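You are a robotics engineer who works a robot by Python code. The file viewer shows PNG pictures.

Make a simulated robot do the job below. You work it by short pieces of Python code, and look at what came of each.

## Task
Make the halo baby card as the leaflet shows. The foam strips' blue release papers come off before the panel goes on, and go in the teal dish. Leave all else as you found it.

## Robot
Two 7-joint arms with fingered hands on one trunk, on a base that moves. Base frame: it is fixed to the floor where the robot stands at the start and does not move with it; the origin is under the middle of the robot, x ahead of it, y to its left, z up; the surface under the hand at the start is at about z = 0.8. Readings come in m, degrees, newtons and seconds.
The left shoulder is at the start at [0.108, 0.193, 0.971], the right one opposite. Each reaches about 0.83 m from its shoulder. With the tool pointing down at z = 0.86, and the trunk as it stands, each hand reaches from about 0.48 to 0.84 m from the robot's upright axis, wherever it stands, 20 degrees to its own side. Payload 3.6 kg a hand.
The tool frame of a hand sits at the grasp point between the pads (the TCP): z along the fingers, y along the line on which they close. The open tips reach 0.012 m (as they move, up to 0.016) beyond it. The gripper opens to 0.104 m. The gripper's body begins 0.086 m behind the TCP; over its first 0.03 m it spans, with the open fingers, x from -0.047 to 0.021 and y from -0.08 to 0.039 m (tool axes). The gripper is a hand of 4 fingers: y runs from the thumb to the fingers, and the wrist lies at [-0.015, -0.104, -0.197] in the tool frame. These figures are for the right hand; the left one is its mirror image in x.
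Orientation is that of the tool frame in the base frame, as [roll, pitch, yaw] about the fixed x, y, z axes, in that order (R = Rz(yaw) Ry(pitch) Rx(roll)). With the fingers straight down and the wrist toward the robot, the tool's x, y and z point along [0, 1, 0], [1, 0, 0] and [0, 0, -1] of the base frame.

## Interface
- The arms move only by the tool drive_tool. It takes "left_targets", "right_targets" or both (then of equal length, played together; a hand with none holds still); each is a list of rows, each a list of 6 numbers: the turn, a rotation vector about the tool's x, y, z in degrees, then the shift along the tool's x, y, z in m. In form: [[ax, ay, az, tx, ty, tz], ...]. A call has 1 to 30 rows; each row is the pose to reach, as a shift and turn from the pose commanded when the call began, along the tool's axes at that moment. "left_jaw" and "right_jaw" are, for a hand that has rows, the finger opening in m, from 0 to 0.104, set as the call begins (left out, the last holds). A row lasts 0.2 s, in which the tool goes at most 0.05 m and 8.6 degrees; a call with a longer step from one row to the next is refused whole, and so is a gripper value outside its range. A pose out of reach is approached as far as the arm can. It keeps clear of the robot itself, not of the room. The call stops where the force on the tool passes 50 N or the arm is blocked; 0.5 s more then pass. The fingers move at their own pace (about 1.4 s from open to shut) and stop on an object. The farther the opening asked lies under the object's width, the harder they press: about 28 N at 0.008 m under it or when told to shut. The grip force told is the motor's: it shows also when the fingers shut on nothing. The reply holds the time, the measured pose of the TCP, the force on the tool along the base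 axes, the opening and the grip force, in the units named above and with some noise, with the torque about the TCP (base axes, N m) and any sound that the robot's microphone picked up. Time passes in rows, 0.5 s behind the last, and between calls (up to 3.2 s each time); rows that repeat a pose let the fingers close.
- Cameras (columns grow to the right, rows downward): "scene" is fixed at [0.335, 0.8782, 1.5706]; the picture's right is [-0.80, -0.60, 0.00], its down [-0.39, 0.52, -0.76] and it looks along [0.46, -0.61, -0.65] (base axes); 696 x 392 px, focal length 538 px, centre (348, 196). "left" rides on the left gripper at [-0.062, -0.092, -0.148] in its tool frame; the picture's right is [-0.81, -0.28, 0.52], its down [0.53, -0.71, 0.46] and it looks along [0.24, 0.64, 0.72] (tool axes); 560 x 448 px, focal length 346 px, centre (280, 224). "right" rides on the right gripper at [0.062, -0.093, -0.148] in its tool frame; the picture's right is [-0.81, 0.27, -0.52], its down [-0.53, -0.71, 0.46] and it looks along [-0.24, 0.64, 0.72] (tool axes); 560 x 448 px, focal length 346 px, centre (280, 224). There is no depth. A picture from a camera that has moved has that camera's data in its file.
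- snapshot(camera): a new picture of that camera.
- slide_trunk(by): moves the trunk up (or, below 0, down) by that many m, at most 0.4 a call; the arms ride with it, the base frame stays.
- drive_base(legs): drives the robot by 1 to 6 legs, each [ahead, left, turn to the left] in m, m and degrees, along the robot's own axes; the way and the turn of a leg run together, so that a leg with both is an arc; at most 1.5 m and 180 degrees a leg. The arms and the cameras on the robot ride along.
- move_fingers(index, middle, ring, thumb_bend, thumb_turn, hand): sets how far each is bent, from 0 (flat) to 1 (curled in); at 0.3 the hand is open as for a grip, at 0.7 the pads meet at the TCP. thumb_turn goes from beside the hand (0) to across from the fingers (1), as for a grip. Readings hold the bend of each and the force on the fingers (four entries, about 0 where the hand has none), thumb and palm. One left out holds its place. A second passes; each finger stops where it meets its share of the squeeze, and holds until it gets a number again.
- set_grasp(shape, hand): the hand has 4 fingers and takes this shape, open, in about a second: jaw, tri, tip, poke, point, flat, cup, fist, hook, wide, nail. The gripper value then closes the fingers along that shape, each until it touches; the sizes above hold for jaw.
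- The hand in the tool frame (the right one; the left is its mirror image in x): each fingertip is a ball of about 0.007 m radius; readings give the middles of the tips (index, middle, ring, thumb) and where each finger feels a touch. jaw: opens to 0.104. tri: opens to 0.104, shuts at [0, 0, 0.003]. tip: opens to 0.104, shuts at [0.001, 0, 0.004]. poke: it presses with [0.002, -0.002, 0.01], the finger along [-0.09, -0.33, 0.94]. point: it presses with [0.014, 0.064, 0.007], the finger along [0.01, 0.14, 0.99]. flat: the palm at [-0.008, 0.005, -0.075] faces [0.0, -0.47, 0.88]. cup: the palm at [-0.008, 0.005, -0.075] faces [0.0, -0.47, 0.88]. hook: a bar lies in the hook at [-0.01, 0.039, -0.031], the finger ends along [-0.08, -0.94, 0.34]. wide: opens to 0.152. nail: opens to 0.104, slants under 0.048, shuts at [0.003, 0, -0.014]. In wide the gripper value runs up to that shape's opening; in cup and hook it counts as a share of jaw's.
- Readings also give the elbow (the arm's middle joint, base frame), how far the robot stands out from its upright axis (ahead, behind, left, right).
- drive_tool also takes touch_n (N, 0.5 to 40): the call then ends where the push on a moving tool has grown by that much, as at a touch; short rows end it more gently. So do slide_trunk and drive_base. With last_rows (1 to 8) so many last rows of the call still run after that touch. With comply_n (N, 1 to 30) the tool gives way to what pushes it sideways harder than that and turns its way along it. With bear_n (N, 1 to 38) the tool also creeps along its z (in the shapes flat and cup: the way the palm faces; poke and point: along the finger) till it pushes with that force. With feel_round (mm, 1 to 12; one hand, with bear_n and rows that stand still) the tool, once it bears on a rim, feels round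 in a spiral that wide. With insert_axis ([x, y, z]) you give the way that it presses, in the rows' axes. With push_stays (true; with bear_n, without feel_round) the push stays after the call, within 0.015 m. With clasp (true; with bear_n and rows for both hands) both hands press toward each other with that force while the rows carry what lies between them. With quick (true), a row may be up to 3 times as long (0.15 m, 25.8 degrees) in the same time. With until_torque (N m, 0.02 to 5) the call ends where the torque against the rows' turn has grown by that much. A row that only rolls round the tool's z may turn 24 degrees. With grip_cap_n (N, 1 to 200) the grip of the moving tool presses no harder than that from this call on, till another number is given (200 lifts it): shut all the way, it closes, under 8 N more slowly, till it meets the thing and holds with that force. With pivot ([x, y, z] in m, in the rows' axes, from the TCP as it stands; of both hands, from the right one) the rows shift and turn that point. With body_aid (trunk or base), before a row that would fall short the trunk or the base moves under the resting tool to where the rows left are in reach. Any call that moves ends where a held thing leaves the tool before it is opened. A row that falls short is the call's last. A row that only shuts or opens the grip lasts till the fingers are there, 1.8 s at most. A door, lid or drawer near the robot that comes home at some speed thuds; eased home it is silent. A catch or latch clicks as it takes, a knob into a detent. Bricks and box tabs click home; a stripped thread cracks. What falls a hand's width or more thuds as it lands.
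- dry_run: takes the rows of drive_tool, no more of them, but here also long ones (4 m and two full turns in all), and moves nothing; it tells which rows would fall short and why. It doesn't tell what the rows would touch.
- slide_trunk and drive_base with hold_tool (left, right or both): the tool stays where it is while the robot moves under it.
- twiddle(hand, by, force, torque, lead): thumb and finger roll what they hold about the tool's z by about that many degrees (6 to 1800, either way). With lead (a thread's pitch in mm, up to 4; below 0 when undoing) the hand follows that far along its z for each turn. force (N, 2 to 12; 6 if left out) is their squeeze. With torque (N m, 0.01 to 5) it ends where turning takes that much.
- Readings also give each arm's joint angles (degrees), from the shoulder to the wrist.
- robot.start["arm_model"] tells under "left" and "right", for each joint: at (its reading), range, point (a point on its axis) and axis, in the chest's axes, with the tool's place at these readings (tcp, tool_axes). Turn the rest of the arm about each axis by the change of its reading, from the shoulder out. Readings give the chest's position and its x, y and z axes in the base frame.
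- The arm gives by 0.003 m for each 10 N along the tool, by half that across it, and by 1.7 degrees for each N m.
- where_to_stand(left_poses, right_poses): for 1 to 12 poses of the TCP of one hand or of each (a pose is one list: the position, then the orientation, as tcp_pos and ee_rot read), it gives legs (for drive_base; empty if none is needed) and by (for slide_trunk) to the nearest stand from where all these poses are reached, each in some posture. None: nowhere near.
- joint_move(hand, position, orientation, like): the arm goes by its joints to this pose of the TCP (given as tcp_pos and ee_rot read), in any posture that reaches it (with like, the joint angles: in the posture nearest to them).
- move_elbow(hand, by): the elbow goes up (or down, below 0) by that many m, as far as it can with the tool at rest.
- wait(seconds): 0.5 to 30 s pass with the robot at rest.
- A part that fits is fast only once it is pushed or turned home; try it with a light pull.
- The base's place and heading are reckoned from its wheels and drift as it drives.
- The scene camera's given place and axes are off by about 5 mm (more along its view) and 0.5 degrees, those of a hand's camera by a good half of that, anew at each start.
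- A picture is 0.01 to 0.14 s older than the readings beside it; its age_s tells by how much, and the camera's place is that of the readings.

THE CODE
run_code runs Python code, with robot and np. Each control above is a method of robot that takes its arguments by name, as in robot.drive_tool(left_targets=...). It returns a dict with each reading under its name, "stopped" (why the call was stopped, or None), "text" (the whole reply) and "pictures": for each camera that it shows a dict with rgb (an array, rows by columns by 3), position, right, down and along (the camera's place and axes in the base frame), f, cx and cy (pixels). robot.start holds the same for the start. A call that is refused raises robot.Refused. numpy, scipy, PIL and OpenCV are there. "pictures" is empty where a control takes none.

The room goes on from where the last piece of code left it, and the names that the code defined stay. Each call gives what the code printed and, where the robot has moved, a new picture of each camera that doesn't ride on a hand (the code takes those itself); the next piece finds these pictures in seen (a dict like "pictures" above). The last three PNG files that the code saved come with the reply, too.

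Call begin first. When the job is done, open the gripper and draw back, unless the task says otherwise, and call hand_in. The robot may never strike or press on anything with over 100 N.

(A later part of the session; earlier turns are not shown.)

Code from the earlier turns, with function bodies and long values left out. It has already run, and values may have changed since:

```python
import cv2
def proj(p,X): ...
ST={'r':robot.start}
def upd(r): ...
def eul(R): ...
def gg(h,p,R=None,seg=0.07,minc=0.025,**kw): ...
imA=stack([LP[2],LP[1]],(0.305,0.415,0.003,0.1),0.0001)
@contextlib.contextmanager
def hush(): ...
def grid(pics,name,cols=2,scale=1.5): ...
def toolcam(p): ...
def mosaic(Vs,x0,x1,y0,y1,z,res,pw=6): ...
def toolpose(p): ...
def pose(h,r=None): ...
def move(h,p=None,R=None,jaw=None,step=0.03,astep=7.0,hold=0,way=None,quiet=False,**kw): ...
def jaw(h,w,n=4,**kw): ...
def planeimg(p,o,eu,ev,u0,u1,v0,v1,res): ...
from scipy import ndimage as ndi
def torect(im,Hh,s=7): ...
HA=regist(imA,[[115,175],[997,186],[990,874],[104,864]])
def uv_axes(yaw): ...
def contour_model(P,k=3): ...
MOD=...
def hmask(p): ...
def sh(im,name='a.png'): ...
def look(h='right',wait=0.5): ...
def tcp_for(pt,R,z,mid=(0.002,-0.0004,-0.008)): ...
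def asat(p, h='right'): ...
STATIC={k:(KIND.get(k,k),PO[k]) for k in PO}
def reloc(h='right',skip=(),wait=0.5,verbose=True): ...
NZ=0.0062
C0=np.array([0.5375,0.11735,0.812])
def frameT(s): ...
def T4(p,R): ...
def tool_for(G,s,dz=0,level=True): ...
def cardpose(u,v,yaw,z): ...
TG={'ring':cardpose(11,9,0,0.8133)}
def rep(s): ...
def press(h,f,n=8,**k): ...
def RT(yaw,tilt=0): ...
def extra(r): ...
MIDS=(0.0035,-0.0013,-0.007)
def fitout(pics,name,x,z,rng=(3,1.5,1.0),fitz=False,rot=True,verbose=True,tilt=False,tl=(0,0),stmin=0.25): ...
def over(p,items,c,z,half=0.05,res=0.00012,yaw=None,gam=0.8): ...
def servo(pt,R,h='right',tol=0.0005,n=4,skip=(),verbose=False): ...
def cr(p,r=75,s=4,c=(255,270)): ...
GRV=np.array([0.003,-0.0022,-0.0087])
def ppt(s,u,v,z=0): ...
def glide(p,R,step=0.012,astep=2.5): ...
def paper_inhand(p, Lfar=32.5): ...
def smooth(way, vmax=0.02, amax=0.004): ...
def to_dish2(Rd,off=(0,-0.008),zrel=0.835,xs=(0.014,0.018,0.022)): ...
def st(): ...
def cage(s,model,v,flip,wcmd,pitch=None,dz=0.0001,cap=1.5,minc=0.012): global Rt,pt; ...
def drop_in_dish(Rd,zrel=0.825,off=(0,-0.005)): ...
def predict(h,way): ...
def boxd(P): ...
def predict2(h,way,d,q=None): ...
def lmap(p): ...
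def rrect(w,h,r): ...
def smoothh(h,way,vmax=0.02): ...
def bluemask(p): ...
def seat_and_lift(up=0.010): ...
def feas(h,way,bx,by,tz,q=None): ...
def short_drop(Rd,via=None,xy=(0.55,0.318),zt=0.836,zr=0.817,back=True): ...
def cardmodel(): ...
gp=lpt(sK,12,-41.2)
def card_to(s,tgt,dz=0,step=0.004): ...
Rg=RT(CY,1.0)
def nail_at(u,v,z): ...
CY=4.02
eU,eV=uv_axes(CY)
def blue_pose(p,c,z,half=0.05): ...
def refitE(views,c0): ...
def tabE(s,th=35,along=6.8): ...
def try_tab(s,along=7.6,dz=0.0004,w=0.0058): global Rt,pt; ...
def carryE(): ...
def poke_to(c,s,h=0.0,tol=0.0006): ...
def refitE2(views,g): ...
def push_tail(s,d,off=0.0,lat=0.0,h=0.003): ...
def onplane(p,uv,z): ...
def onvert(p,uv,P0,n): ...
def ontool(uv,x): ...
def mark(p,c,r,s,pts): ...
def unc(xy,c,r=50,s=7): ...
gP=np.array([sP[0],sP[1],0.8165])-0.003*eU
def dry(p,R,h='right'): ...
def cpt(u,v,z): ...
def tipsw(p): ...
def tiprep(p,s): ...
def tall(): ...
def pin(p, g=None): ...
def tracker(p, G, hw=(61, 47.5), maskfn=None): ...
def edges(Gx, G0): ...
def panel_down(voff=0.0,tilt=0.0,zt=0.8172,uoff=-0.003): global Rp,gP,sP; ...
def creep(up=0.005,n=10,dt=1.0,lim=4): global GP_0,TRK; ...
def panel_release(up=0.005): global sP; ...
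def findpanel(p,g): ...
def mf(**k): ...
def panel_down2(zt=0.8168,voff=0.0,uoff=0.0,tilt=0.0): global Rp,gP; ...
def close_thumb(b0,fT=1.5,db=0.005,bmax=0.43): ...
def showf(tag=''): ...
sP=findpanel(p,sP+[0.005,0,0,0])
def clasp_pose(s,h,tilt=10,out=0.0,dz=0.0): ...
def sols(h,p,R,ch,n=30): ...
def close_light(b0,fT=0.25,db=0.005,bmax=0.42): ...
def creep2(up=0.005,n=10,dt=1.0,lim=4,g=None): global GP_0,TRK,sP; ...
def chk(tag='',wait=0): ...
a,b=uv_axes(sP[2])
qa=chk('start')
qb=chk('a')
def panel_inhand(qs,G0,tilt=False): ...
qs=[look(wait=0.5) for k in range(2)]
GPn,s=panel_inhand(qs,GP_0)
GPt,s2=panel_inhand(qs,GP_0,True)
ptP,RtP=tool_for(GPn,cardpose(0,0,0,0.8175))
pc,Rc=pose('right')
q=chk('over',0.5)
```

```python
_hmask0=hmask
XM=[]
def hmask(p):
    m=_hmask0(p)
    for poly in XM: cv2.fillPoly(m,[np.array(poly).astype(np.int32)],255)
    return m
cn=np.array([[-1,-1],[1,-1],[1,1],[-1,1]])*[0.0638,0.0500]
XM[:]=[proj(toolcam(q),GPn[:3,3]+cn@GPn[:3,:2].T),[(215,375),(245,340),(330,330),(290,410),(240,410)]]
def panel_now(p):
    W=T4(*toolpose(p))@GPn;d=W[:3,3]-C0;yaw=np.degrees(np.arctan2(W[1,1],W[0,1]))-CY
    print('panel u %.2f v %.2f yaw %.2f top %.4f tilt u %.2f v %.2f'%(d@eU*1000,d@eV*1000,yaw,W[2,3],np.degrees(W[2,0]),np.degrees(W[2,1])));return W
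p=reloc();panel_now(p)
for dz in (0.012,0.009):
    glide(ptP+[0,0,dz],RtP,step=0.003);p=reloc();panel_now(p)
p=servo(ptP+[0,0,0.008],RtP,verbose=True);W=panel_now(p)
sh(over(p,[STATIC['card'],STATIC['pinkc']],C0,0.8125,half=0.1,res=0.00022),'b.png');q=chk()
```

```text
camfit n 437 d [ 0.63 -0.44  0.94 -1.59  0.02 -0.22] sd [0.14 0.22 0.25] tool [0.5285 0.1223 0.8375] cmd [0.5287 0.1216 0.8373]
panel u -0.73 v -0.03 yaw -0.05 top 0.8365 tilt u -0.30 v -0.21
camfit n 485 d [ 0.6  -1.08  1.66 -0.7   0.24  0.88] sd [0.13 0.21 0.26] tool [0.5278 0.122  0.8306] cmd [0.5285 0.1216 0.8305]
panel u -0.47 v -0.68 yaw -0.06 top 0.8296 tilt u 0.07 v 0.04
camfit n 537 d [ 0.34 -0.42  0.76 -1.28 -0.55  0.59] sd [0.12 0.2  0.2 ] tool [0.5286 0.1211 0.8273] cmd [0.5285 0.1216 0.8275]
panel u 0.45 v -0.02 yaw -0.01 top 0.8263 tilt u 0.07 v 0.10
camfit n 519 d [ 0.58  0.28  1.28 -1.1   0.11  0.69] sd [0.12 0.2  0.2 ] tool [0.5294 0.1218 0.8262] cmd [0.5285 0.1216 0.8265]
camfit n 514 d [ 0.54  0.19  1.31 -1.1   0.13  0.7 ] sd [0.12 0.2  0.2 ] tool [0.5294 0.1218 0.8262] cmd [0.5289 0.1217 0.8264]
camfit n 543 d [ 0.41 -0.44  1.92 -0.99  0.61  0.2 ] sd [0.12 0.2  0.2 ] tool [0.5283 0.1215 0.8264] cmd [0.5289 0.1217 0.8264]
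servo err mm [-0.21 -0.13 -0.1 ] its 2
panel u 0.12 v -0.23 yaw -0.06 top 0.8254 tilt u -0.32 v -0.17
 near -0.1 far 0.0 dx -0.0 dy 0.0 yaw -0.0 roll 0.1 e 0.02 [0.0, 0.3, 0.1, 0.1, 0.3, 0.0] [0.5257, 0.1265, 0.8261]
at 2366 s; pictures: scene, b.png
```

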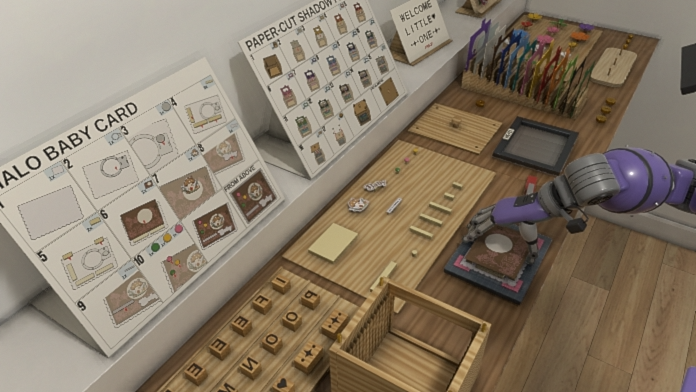

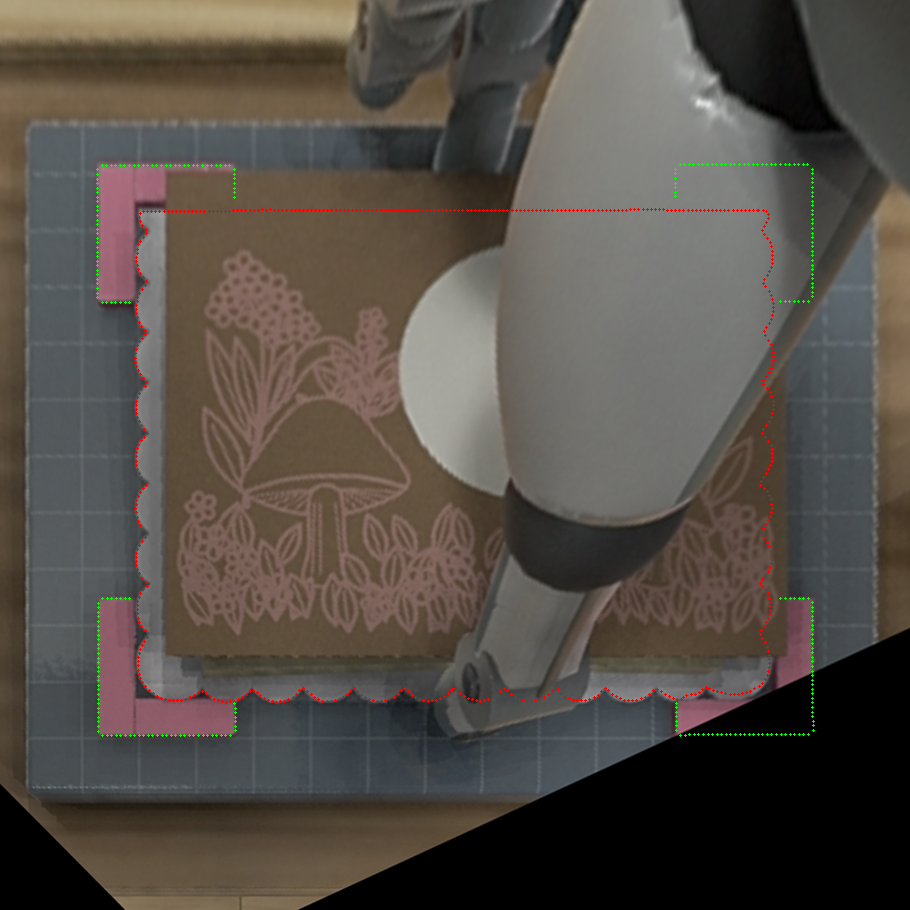

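```python
pc,Rc=pose('right')
glide([ptP[0],ptP[1],0.8243],RtP,step=0.001);p=reloc();W=panel_now(p);tall()
d=W[:3,3]-C0
if abs(d@eU)<0.0008 and abs(d@eV)<0.0008 and ST['r']['right_finger forces'][1]<0.7:
    r=mf(middle=0.25,thumb_bend=0.355);tall();print(extra(r)[1:])
    q=chk('released',0.5)
    sh(q['rgb'],'a.png')
```

```text
camfit n 504 d [ 0.41 -0.    1.19 -1.36 -0.11 -0.76] sd [0.13 0.2  0.2 ] tool [0.5277 0.1224 0.8243] cmd [0.5285 0.1216 0.8243]
panel u -0.83 v -0.75 yaw -0.03 top 0.8233 tilt u -0.34 v -0.12
w 0.109 gf 0.5 ff [0.0, 0.3, 0.0, 0.0, 0.3, 0.0] F [0.9, 0.0, -0.3] 
 touch None 
 tips [[0.0084, 0.0746, -0.0045], [-0.0112, 0.0632, 0.0043], [-0.0285, 0.0763, -0.0073], [-0.0004, -0.0495, 0.0033]] None
at 2367 s; pictures: scene
```

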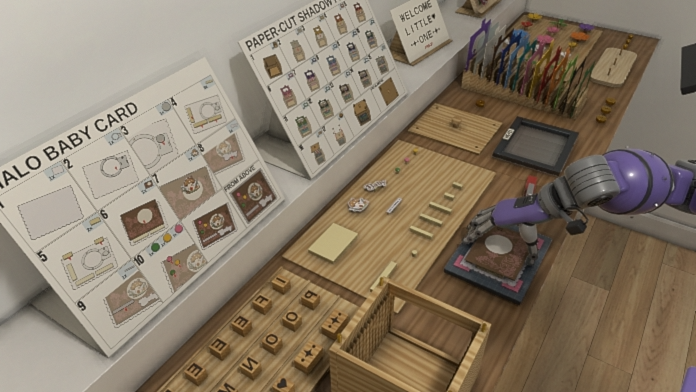

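```python
tg=np.array([ptP[0],ptP[1],0.8243])
for k in range(5):
    p=reloc(verbose=False);W=panel_now(p);d=W[:3,3]-C0;d[2]=0
    if np.abs(d).max()<0.0005: break
    pc,Rc=pose('right');glide(np.r_[(pc-0.7*d)[:2],0.8243],RtP)
print(ST['r']['right_finger forces'])
if np.abs(d).max()<0.0009:
    r=mf(middle=0.25,thumb_bend=0.355);tall();print(extra(r)[1:])
    q=chk('released',0.5)
    sh(q['rgb'],'a.png')
```

```text
panel u -0.80 v -0.76 yaw -0.04 top 0.8233 tilt u -0.34 v -0.12
panel u 0.19 v -0.10 yaw -0.02 top 0.8234 tilt u 0.12 v 0.12
[0.0, 0.3, 0.1, 0.0, 0.3, 0.0]
w 0.1137 gf 0.1 ff [0.0, 0.0, 0.0, 0.0, 0.1, 0.0] F [0.6, 0.0, -0.2] 
 touch None 
 tips [[0.0084, 0.0746, -0.0045], [-0.0106, 0.0674, 0.0035], [-0.0285, 0.0763, -0.0073], [0.0, -0.0542, 0.0031]] None
[]
released near 5.9 far 5.6 dx -0.1 dy 0.2 yaw 0.2 roll 0.1 e 0.04 [0.0, 0.0, 0.0, 0.0, 0.1, 0.0] [0.5258, 0.1261, 0.8237]
at 2370 s; pictures: scene, a.png
```

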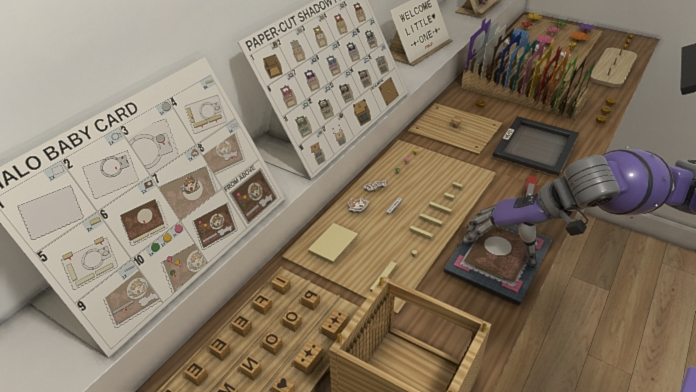

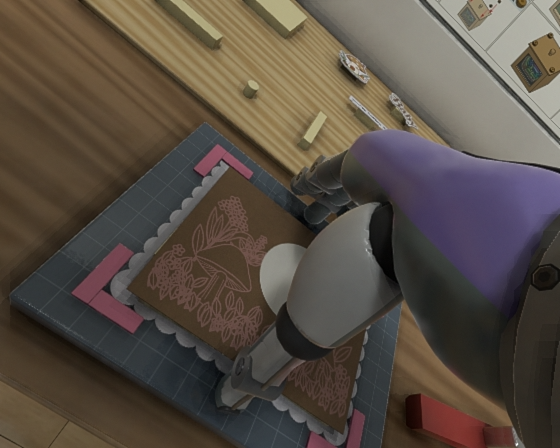

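```python
pc,Rc=pose('right');glide(pc+[0,0,0.035],Rc,step=0.006)
XM[:]=[]
r=upd(robot.set_grasp(shape='nail',hand='right'));jaw('right',0.02,n=6,grip_cap_n=200)
STATIC['panel']=('panel',cardpose(0,0,0,0.8176))
pv=[]
for pp,RR in [([0.58,0.07,0.88],RT(10)),([0.58,0.10,0.88],RT(50))]:
    with hush(): assert gg('right',pp,RR,seg=0.1)
    pv.append(reloc(skip=('panel',)))
sPan=fitout(pv,'panel',STATIC['panel'][1][:3],0.8176,fitz=True,tilt=True);print(rep(sPan),sPan)
sC=fitout(pv,'card',STATIC['card'][1][:3],0.8122);print(rep(sC))
sh(mosaic(pv,0.46,0.62,0.02,0.22,0.8176,0.00025),'a.png')
```

```text
camfit n 698 d [-0.07 -0.97  0.18 -0.22  0.48 -1.48] sd [0.18 0.26 0.2 ] tool [0.5796 0.0718 0.8809] cmd [0.5801 0.0704 0.8802]
camfit n 800 d [ 0.27 -0.03  0.07  0.02  0.36 -0.37] sd [0.23 0.25 0.18] tool [0.5809 0.0984 0.8798] cmd [0.58 0.1  0.88]
fit panel [0.5372 0.117  4.145  0.818  0.0073 0.0616] n 859 med 0.33
u 0.2 v 0.4 yaw 0.1 [0.5372 0.117  4.145  0.818  0.0073 0.0616]
fit card [0.5369 0.1172 3.9815 0.8122] n 777 med 0.24
u -0.0 v 0.1 yaw -0.0
at 2379 s; pictures: scene, a.png
```

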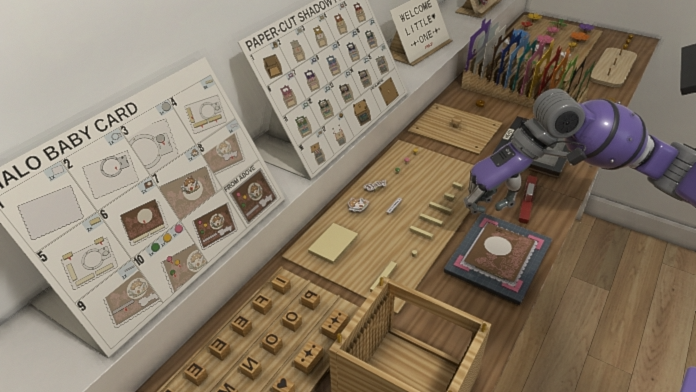

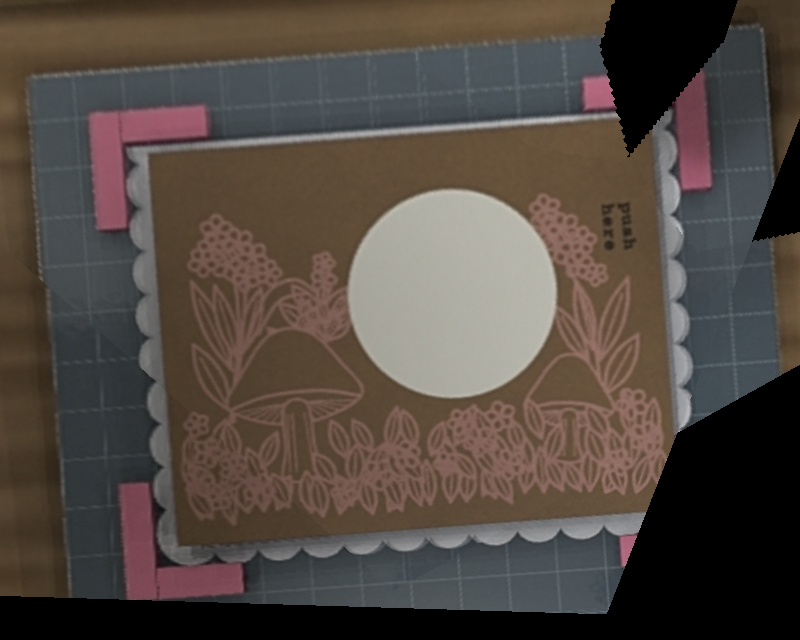

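```python
sPan=fitout(pv,'panel',STATIC['panel'][1][:3],0.8176,rng=(1.5,1));print(rep(sPan));STATIC['panel']=('panel',sPan)
r=upd(robot.set_grasp(shape='tip',hand='right'));jaw('right',0.0,n=8,grip_cap_n=5);tall()
def press_at(u,v,ztop,f=8,yaw=20,n=8):
    R=RT(yaw);pt=cpt(u,v,ztop+0.0128)-R@np.array([0.001,0,0])
    with hush(): assert gg('right',pt+[0,0,0.010],R,seg=0.1)
    move('right',pt+[0,0,0.0012],R,step=0.004,quiet=True)
    with hush(): r=press('right',f,n)
    print((u,v),'z',r['right_tcp_pos'][2],'F',r['right_force'],r.get('right_mean force'),r['stopped'],extra(r)[1:])
    pc,Rc=pose('right');move('right',np.r_[pc[:2],pt[2]+0.010],R,step=0.005,quiet=True)
with hush(): assert gg('right',cpt(-28,-42,0.86),RT(20),seg=0.1)
p=reloc()
for u,v in [(-28,-41),(30,-41),(50,42),(-44,41),(-55,0)]: press_at(u,v,0.8176)
```

```text
fit panel [0.5371 0.1169 4.269  0.8176] n 970 med 0.34
u 0.3 v 0.3 yaw 0.2
w 0.0 gf 4.9 ff [0.0, 0.1, 0.0, 0.0, 0.0, 0.1] F [-0.5, 0.7, -0.6] 
 touch None 
 tips [[0.0022, 0.0028, 0.0043], [-0.0091, -0.0024, -0.0566], [-0.0243, -0.0047, -0.0631], [-0.0001, -0.0077, 0.0025]] None
camfit n 750 d [ 0.46 -0.46  0.47 -0.4   0.23 -0.57] sd [0.2  0.26 0.24] tool [0.4916 0.1422 0.8598] cmd [0.4924 0.1421 0.8597]
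(-28, -41) z 0.8292 F [-1.3, -0.4, 9.2] [-0.67, -0.44, 6.69] None []
(30, -41) z 0.8288 F [0.1, -0.9, 8.1] [-0.09, -0.27, 7.0] None []
(50, 42) z 0.8286 F [-0.4, 0.1, 10.1] [-0.71, -0.27, 6.82] None []
(-44, 41) z 0.8293 F [-1.1, -0.9, 8.9] [-0.72, -0.16, 7.26] None []
(-55, 0) z 0.8289 F [-0.6, -0.5, 7.6] [-0.55, -0.18, 6.81] None []
at 2411 s; pictures: scene
```

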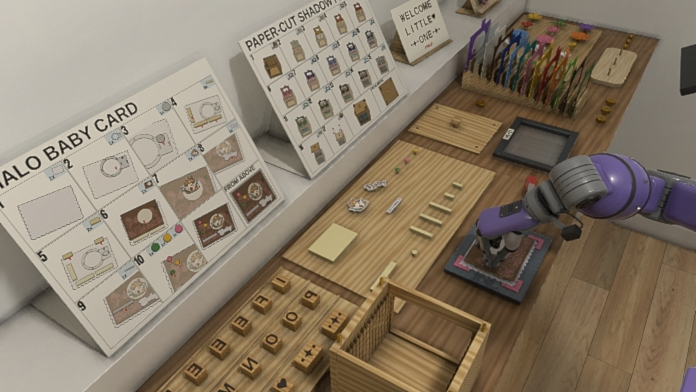

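```python
with hush(): assert gg('right',cpt(-40,0,0.88),RT(10),seg=0.1)
r=upd(robot.set_grasp(shape='nail',hand='right'));jaw('right',0.02,n=5,grip_cap_n=200)
p=reloc();print(rep(fitout([p],'panel',sPan[:3],0.8176,rng=(1.5,1))))
STATIC_panel=STATIC['panel']
VP=[]
for pp,RR in [([0.84,0.125,0.86],RT(0)),([0.84,0.10,0.86],RT(25)),([0.845,0.045,0.86],RT(0)),([0.84,0.02,0.86],RT(25)),([0.80,0.07,0.86],RT(-15))]:
    with hush(): ok=gg('right',pp,RR,seg=0.1)
    if ok: VP.append(reloc(verbose=True))
    else: print('no',pp)
grid(VP,'a.png',3,1.1)
```

```text
camfit n 867 d [ 1.69 -0.76 -0.18 -1.14  0.26  0.4 ] sd [0.22 0.23 0.25] tool [0.5333 0.1573 0.8753] cmd [0.5344 0.1568 0.8787]
fit panel [0.5372 0.117  4.3391 0.8176] n 298 med 0.20
u 0.2 v 0.4 yaw 0.3
camfit n 219 d [-0.04  0.    0.43 -0.59  0.93  0.6 ] sd [0.24 0.28 0.43] tool [0.8403 0.1253 0.8602] cmd [0.8399 0.1249 0.8599]
camfit n 151 d [-0.07 -0.17  0.12  1.06 -0.43 -0.22] sd [0.24 0.28 0.42] tool [0.8395 0.1005 0.8596] cmd [0.84 0.1  0.86]
camfit n 120 d [ 0.05  0.18  0.27 -1.21  1.01  0.35] sd [0.23 0.31 0.42] tool [0.8453 0.0459 0.8588] cmd [0.8455 0.0453 0.8596]
NOT MOVED: right hand would fall short: row 3 (row 3: the arm is stretched; short by 0.008 m and 7.0 degrees; the last pose is in reach with the trunk moved by -0.1 m; with body_aid the robot looks for a place from which the rows are in reach)
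no [0.84, 0.02, 0.86]
camfit n 118 d [ 0.04  0.28  0.13 -1.44  0.42 -0.15] sd [0.33 0.3  0.84] tool [0.7985 0.0706 0.8607] cmd [0.7996 0.0697 0.8604]
at 2426 s; pictures: scene, a.png
```

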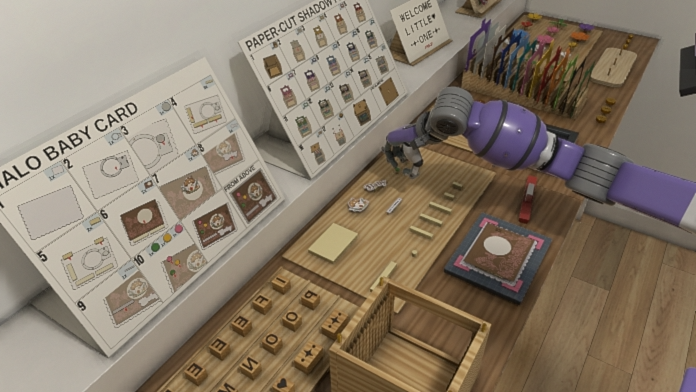

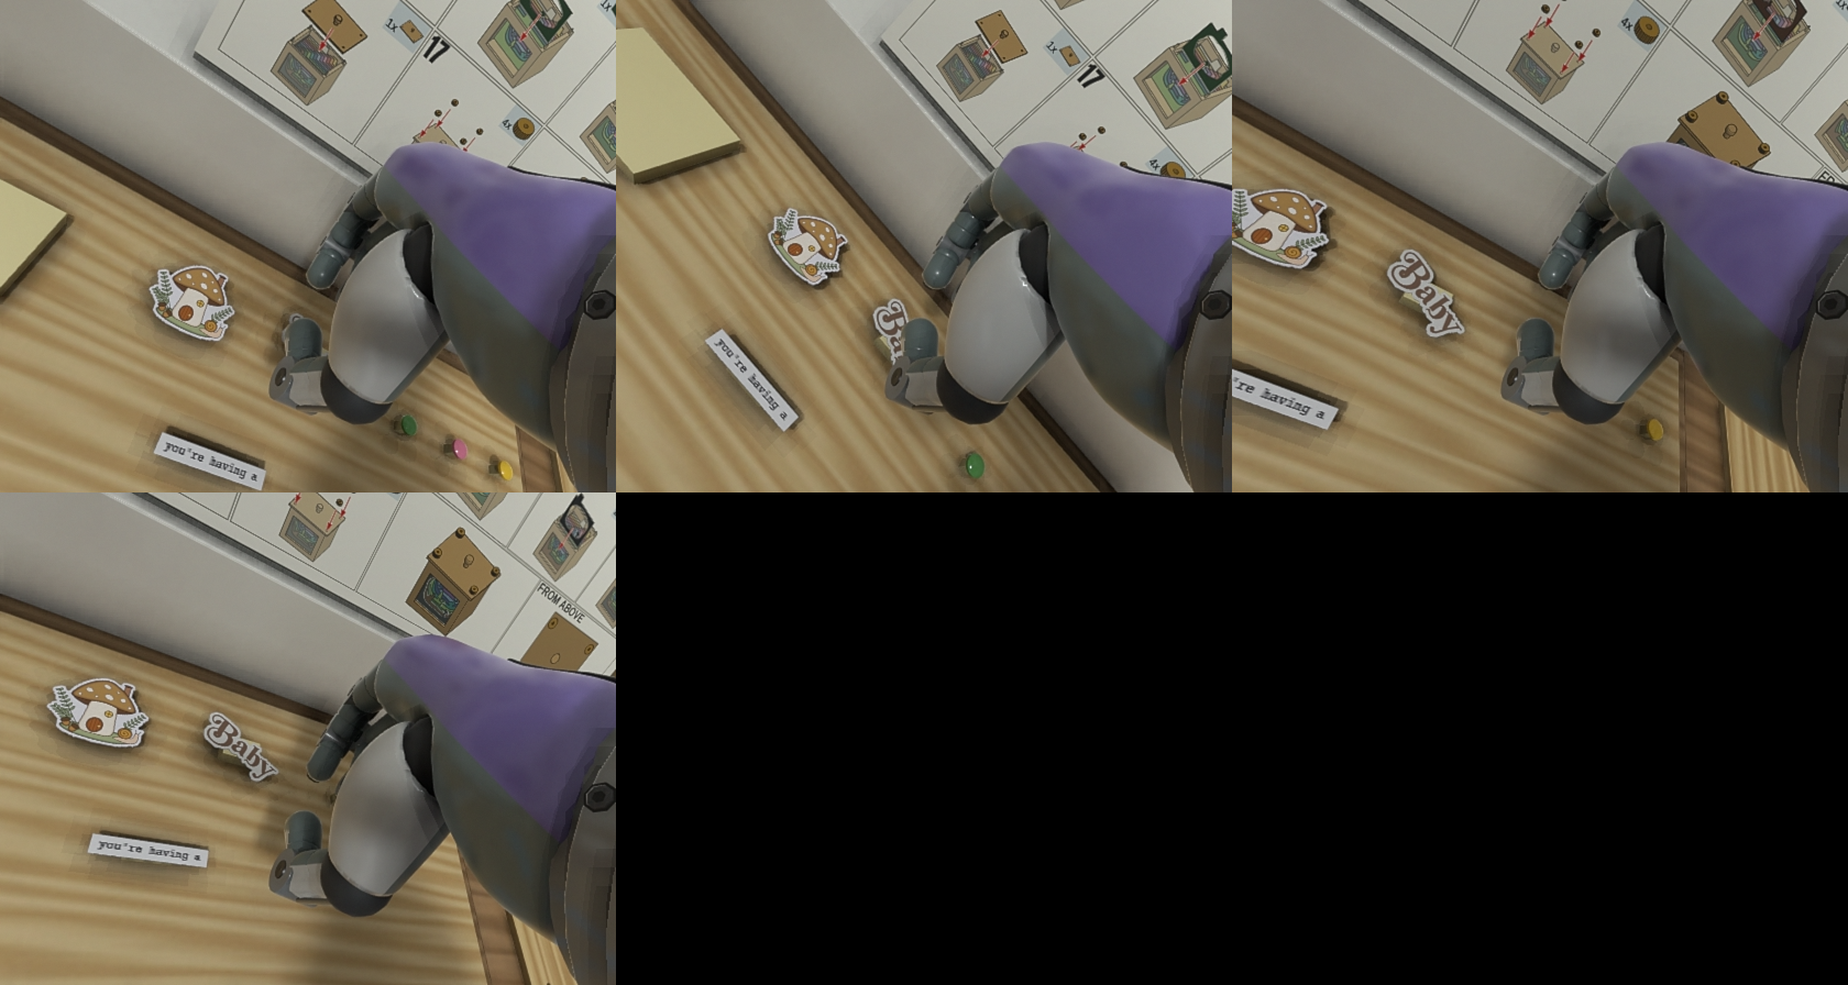

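```python
def rect(p,c,z,half=0.035,res=0.0001,yaw=CY):
    a,b=uv_axes(yaw);return planeimg(p,np.array([c[0],c[1],z]),a,-b,-half,half,-half,half,res)
cH=(0.844,0.169);cB=(0.850,0.090)
row1=[rect(VP[k],cH,0.816,res=0.00014) for k in (0,1,3)];row2=[rect(VP[k],cB,0.816,res=0.00014) for k in (2,3,1)]
sh(np.vstack([np.hstack(row1),np.hstack(row2)]),'a.png')
```

```text
at 2426 s; pictures: a.png
```

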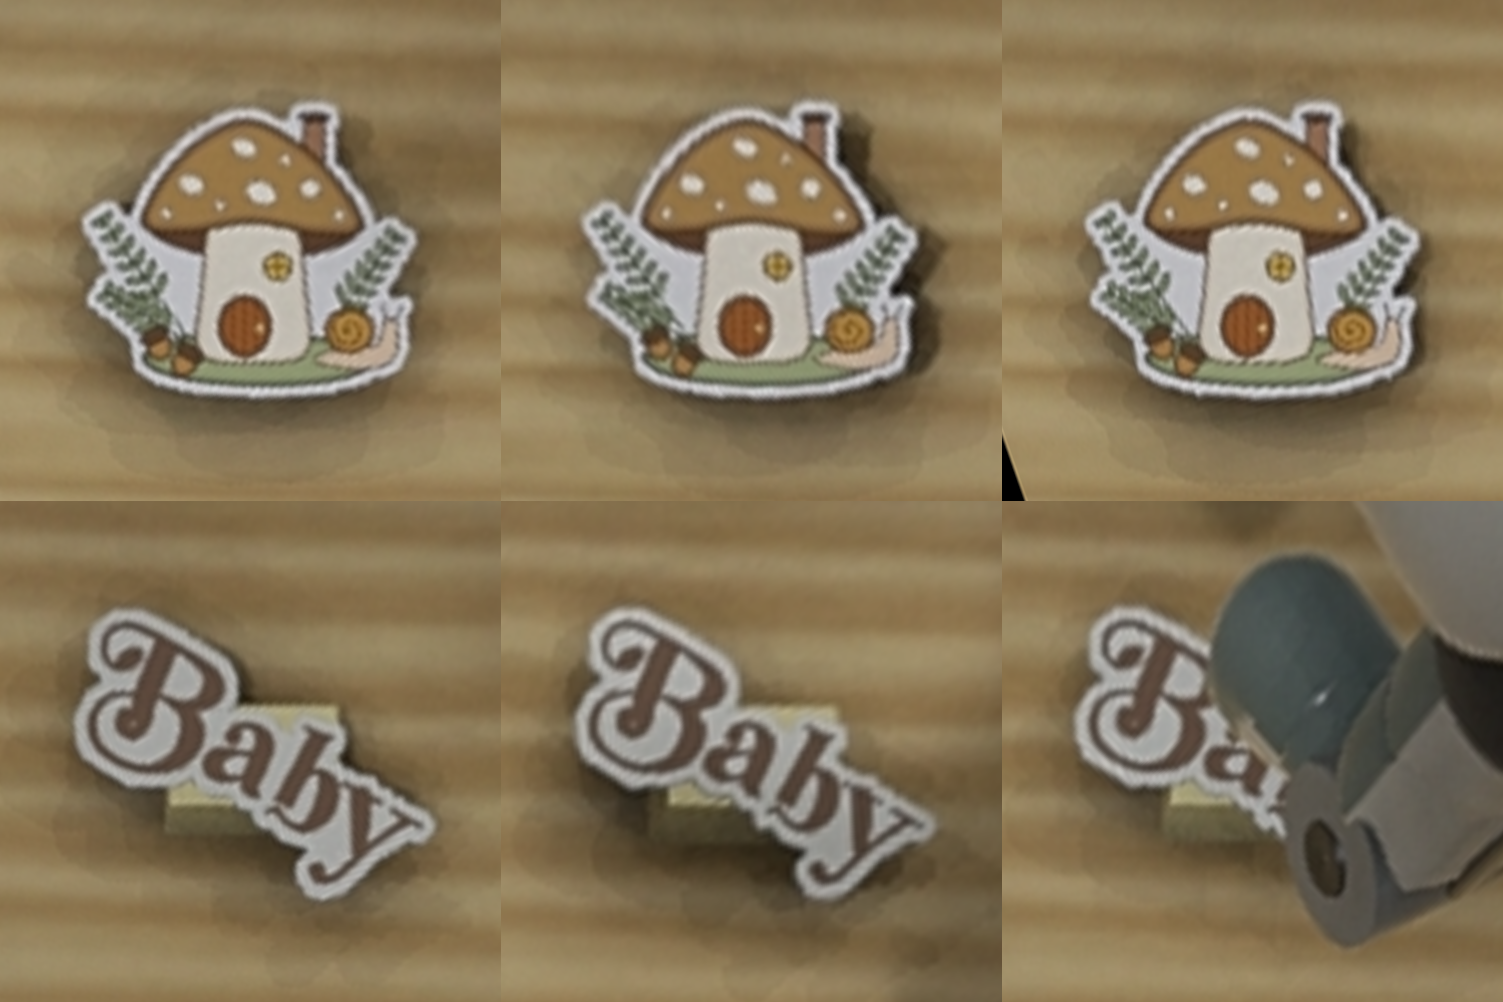

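```python
def outline_from(ims,res,thr=0.0):
    im=np.mean(ims,0).astype(np.float32)
    bl=im[...,2]/(im[...,0]+1e-3)
    m=(cv2.GaussianBlur(im[...,2],(0,0),1.0)>thr)&(bl>0.8)
    m=ndi.binary_fill_holes(ndi.binary_closing(m,iterations=3));lab,n=ndi.label(m);m=lab==np.argmax(np.bincount(lab.ravel())[1:])+1
    m=ndi.binary_opening(m,iterations=2)
    c=max(cv2.findContours(m.astype(np.uint8),cv2.RETR_EXTERNAL,cv2.CHAIN_APPROX_NONE)[0],key=len)[:,0].astype(float)
    n=im.shape[0];P=np.c_[(c[:,0]-n/2)*res*1000,-(c[:,1]-n/2)*res*1000]
    return im,m,P
res_=0.00014
imH,mH,PH=outline_from(row1,res_,120);imB,mB,PB=outline_from(row2[:2],res_,105)
def orient(P):
    A=0.5*np.sum(P[:,0]*np.roll(P[:,1],-1)-P[:,1]*np.roll(P[:,0],-1));return P if A>0 else P[::-1]
MOD['house']=contour_model(orient(PH),3)[::5];MOD['baby']=contour_model(orient(PB),3)[::5]
for nm,m in (('house',mH),('baby',mB)):
    yy,xx=np.nonzero(m);print(nm,'COM',(xx.mean()-250)*0.14,-(yy.mean()-250)*0.14,MOD[nm][:,:2].min(0),MOD[nm][:,:2].max(0))
sH=fitout([VP[0],VP[1],VP[3]],'house',[*cH,CY],0.816,fitz=True);sB=fitout([VP[2],VP[3]],'baby',[*cB,CY],0.816,fitz=True)
LF=torect(imA,HA)
# register to leaflet
def reg(im,m,g,mode):
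    L=LF.astype(np.float32);yy,xx=np.nonzero(cv2.dilate(m.astype(np.uint8),np.ones((1,1),np.uint8)) if mode=='tex' else cv2.dilate(m.astype(np.uint8),np.ones((31,31),np.uint8)))
    U=np.c_[(xx-250)*0.14,-(yy-250)*0.14][::3]
    src=cv2.GaussianBlur(im,(0,0),3)[yy,xx][::3] if mode=='tex' else cv2.GaussianBlur(m.astype(np.float32),(0,0),3)[yy,xx][::3,None]
    Lb=cv2.GaussianBlur(L,(0,0),1.5)
    def cost(x):
        c,s=np.cos(np.radians(x[2])),np.sin(np.radians(x[2]));Q=U@np.array([[c,s],[-s,c]])+x[:2]
        t=np.stack([ndi.map_coordinates(Lb[...,k],[(70-Q[:,1])*7,(Q[:,0]+80)*7],order=1) for k in (range(3) if mode=='tex' else [2])],1)
        a=src-src.mean(0);b=t-t.mean(0);return -(a*b).sum()/np.sqrt((a*a).sum()*(b*b).sum())
    from scipy.optimize import minimize
    so=minimize(cost,g,method='Nelder-Mead',options=dict(initial_simplex=np.array(g)+np.r_[np.zeros((1,3)),np.diag([1.5,1.5,4])]));return so.x,-so.fun
xH,cH_=reg(imH,mH,[10.5,9.5,0],'tex');xB,cB_=reg(imB,mB,[28,-33,25],'sil');print(xH,cH_,xB,cB_)
I=LF.copy()
for nm,x in (('house',xH),('baby',xB)):
    c,s=np.cos(np.radians(x[2])),np.sin(np.radians(x[2]));Q=MOD[nm][:,:2]@np.array([[c,s],[-s,c]])+x[:2]
    for q in Q: cv2.circle(I,(int((q[0]+80)*7),int((70-q[1])*7)),1,(255,0,0),-1)
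for q in MOD['panel']: cv2.circle(I,(int((q[0]+80)*7),int((70-q[1])*7)),1,(0,255,0),-1)
sh(I,'a.png')
```

```text
house COM 0.5515000901413123 -1.7809194414012122 [-23.5914 -20.5053] [23.0966 21.0699]
baby COM -2.278140771409892 0.17133144475920858 [-24.8123 -20.6151] [25.7205 20.0899]
fit house [0.8441 0.1688 4.2448 0.8154] n 501 med 0.16
fit baby [0.8499 0.0899 4.0362 0.816 ] n 359 med 0.16
[11.1094  8.9174 -0.302 ] 0.8666740655899048 [ 28.6396 -33.0009  28.0691] 0.910495400428772
at 2426 s; pictures: a.png
```

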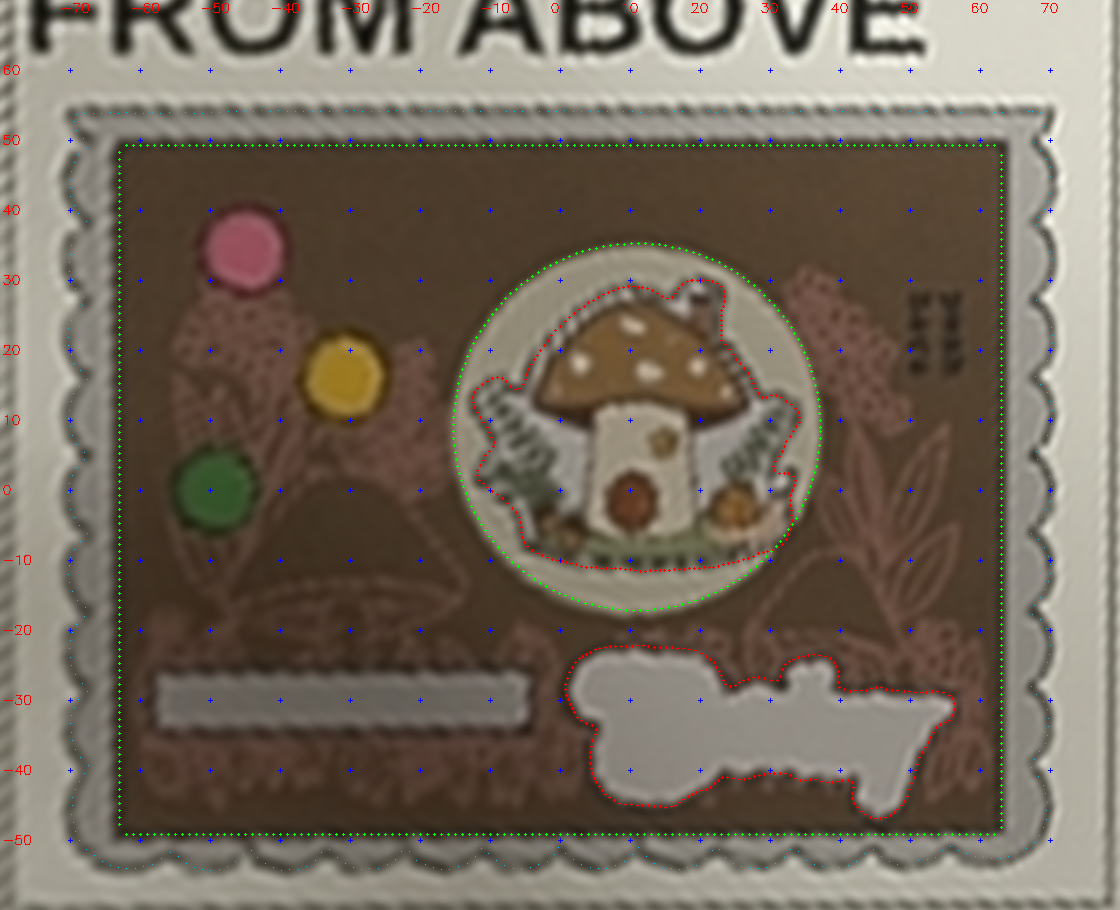

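```python
STATIC['house']=('house',np.r_[sH[:3],0.816]);STATIC['baby']=('baby',np.r_[sB[:3],0.816])
sPan=np.array([0.53715,0.11695,4.25,0.8176]);STATIC['panel']=('panel',sPan)
def panelpose(u,v,yaw,z):
    a,b=uv_axes(sPan[2]);q=np.r_[sPan[:2],0]+(a*u+b*v)/1000;return np.array([q[0],q[1],sPan[2]+yaw,z])
def prep(s):
    a,b=uv_axes(sPan[2]);d=np.r_[np.array(s[:2])-sPan[:2],0];return 'u %.1f v %.1f yaw %.1f'%(d@a*1000,d@b*1000,s[2]-sPan[2])
TG.update(house=panelpose(11.1,8.9,0,0.8186),baby=panelpose(28.6,-33.0,28.0,0.8186),sent=panelpose(-31,-30,0,0.8186))
NW=[]
for w in (0.047,0.042,0.036,0.030,0.020):
    r=jaw('right',w,n=5);q=look(wait=0.5);NW.append(q);print(w,ST['r']['right_grip_width'],q['tips'][[0,3]].tolist())
sh(np.hstack([cr(q,r=100,s=2,c=(265,290)) for q in NW]),'a.png');print(MIDS,NZ,GRV)
```

```text
0.047 0.0455 [[0.0009, 0.0313, -0.0134], [0.0007, -0.0314, -0.0142]]
0.042 0.0428 [[0.0012, 0.0281, -0.015], [0.0013, -0.0284, -0.0149]]
0.036 0.0353 [[0.0017, 0.025, -0.0137], [0.002, -0.026, -0.0154]]
0.03 0.0303 [[0.0023, 0.0225, -0.0145], [0.0018, -0.023, -0.0152]]
0.02 0.02 [[0.0031, 0.017, -0.0135], [0.0032, -0.0185, -0.0147]]
(0.0035, -0.0013, -0.007) 0.0062 [ 0.003  -0.0022 -0.0087]
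at 2436 s; pictures: scene, a.png
```

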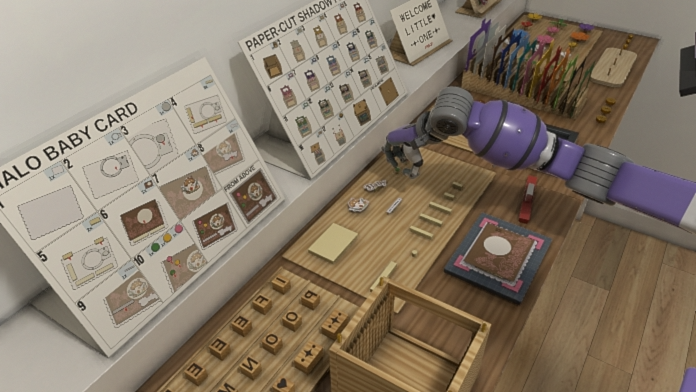

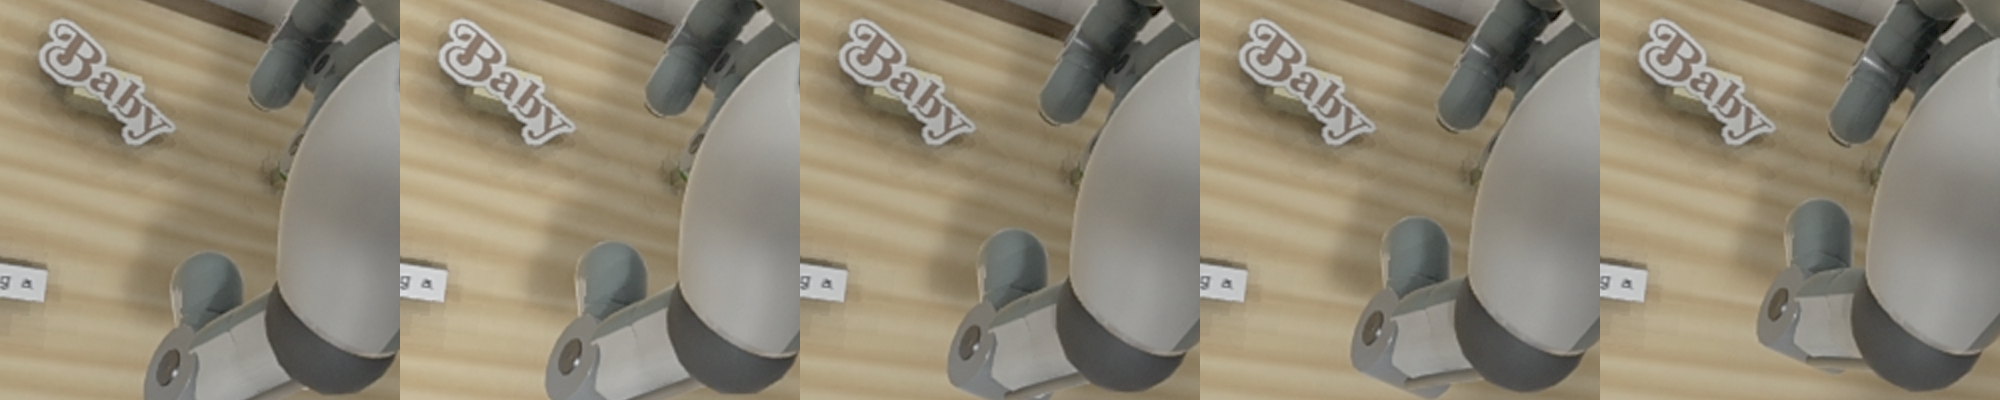

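```python
def approach(name,uv,yrel,wopen,zt,mid=(0.0015,-0.0005,-0.0087),back=0.0,tilt=0.0):
    global gp,Rg
    s=STATIC[name][1];Rg=RT(s[2]+yrel,tilt);gp=tcp_for(ppt(s,*uv),Rg,zt,mid)-back*Rg[:,1]*[1,1,0]
    jaw('right',wopen,n=4,grip_cap_n=200)
    with hush():
        assert gg('right',gp+[-0.01,0,0.055],Rg,seg=0.1)
        reloc()
    r=move('right',gp+[0,0,0.016],Rg,step=0.005,touch_n=4,quiet=True);assert not r['stopped']
    p=servo(gp+[0,0,0.012],Rg,verbose=False)
    for dz in (0.006,0.003,0.001):
        r=move('right',gp+[0,0,dz],Rg,step=0.003,quiet=True)
        if max(r['right_finger forces'])>0.6 or np.linalg.norm(r['right_force'])>3.5: print('touch at',dz);tall();return look()
    p=servo(gp,Rg,verbose=False);tall();print(tiprep(p,s)[[0,3]].tolist());return p
p=approach('house',(0.2,0),0,0.045,0.8067,back=0.001)
sh(cr(p,r=110,s=4,c=(265,290)),'a.png')
```

```text
servo err mm [-0.11 -0.45 -0.46] its 1
servo err mm [-0.2  -0.32 -0.43] its 1
w 0.0443 gf 0.0 ff [0.0, 0.0, 0.0, 0.0, 0.0, 0.0] F [0.2, 0.1, -0.6] 
 touch None 
 tips [[0.0013, 0.0306, -0.0147], [-0.0093, -0.0036, -0.0469], [-0.0247, -0.0073, -0.0557], [0.0012, -0.0298, -0.0153]] None
[[0.5, 29.9, 4.9], [0.9, -30.5, 5.6]]
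at 2448 s; pictures: scene, a.png
```

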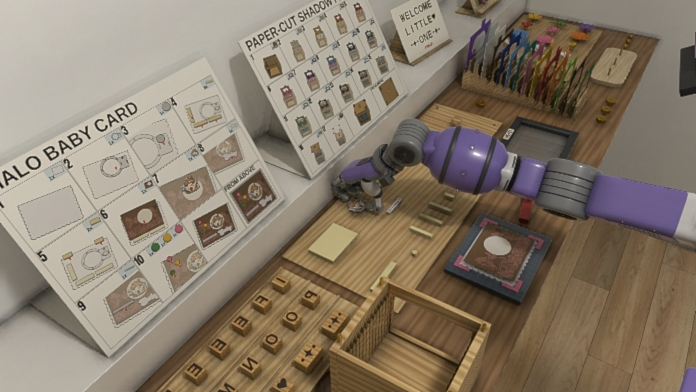

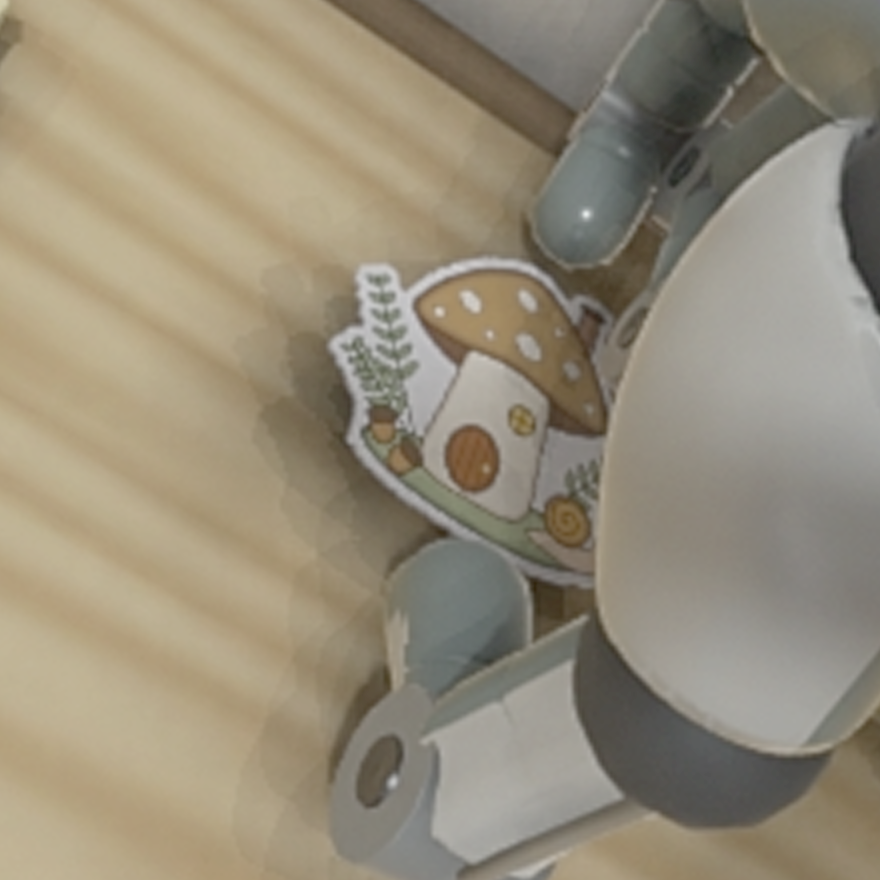

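```python
r=jaw('right',0.031,n=8,grip_cap_n=2);tall();upd(robot.wait(seconds=0.7));tall()
a=look(wait=0)
def part_inhand(qs,name,G0,**k):
    Tt=T4(*pose('right'));W=Tt@G0;yaw=np.degrees(np.arctan2(W[1,1],W[0,1]))
    with hush(): s=fitout([asat(q) for q in qs],name,[W[0,3],W[1,3],yaw],W[2,3],**k)
    G=np.linalg.inv(Tt)@frameT(s);print(name,'in hand',(G[:3,3]*1000).round(2),'yaw rel %.1f'%(s[2]-(eul(Tt[:3,:3])[2]-90)),s[4:].round(3));return G,s
sH0=STATIC.pop('house')[1];G0=np.linalg.inv(T4(*pose('right')))@frameT(sH0)
GH,s=part_inhand([a],'house',G0)
sh(np.hstack([cr(a,r=90,s=4,c=(265,280)),cv2.resize(over(asat(a),[('house',s)],s,s[3],half=0.036,res=0.0001),(720,720))]),'a.png')
```

```text
w 0.0356 gf 2.2 ff [2.2, 0.1, 0.1, 0.1, 2.2, 0.0] F [-0.1, 0.5, 1.1] 
 touch [[0.0008, 0.0202, -0.0101], None, None, [0.0002, -0.0195, -0.0101]] 
 tips [[0.0021, 0.0245, -0.0151], [-0.0089, -0.0036, -0.0513], [-0.0251, -0.0067, -0.0583], [0.0006, -0.0258, -0.0153]] None
w 0.0356 gf 2.2 ff [2.3, 0.0, 0.0, 0.0, 2.2, 0.0] F [0.5, 1.2, 2.0] 
 touch [[0.0002, 0.0205, -0.0094], None, None, [0.0018, -0.0206, -0.0098]] 
 tips [[0.0021, 0.0245, -0.0151], [-0.0089, -0.0036, -0.0513], [-0.0251, -0.0067, -0.0583], [0.0006, -0.0258, -0.0153]] None
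house in hand [ 1.51 -1.11 -9.73] yaw rel -3.3 []
at 2451 s; pictures: scene, a.png
```

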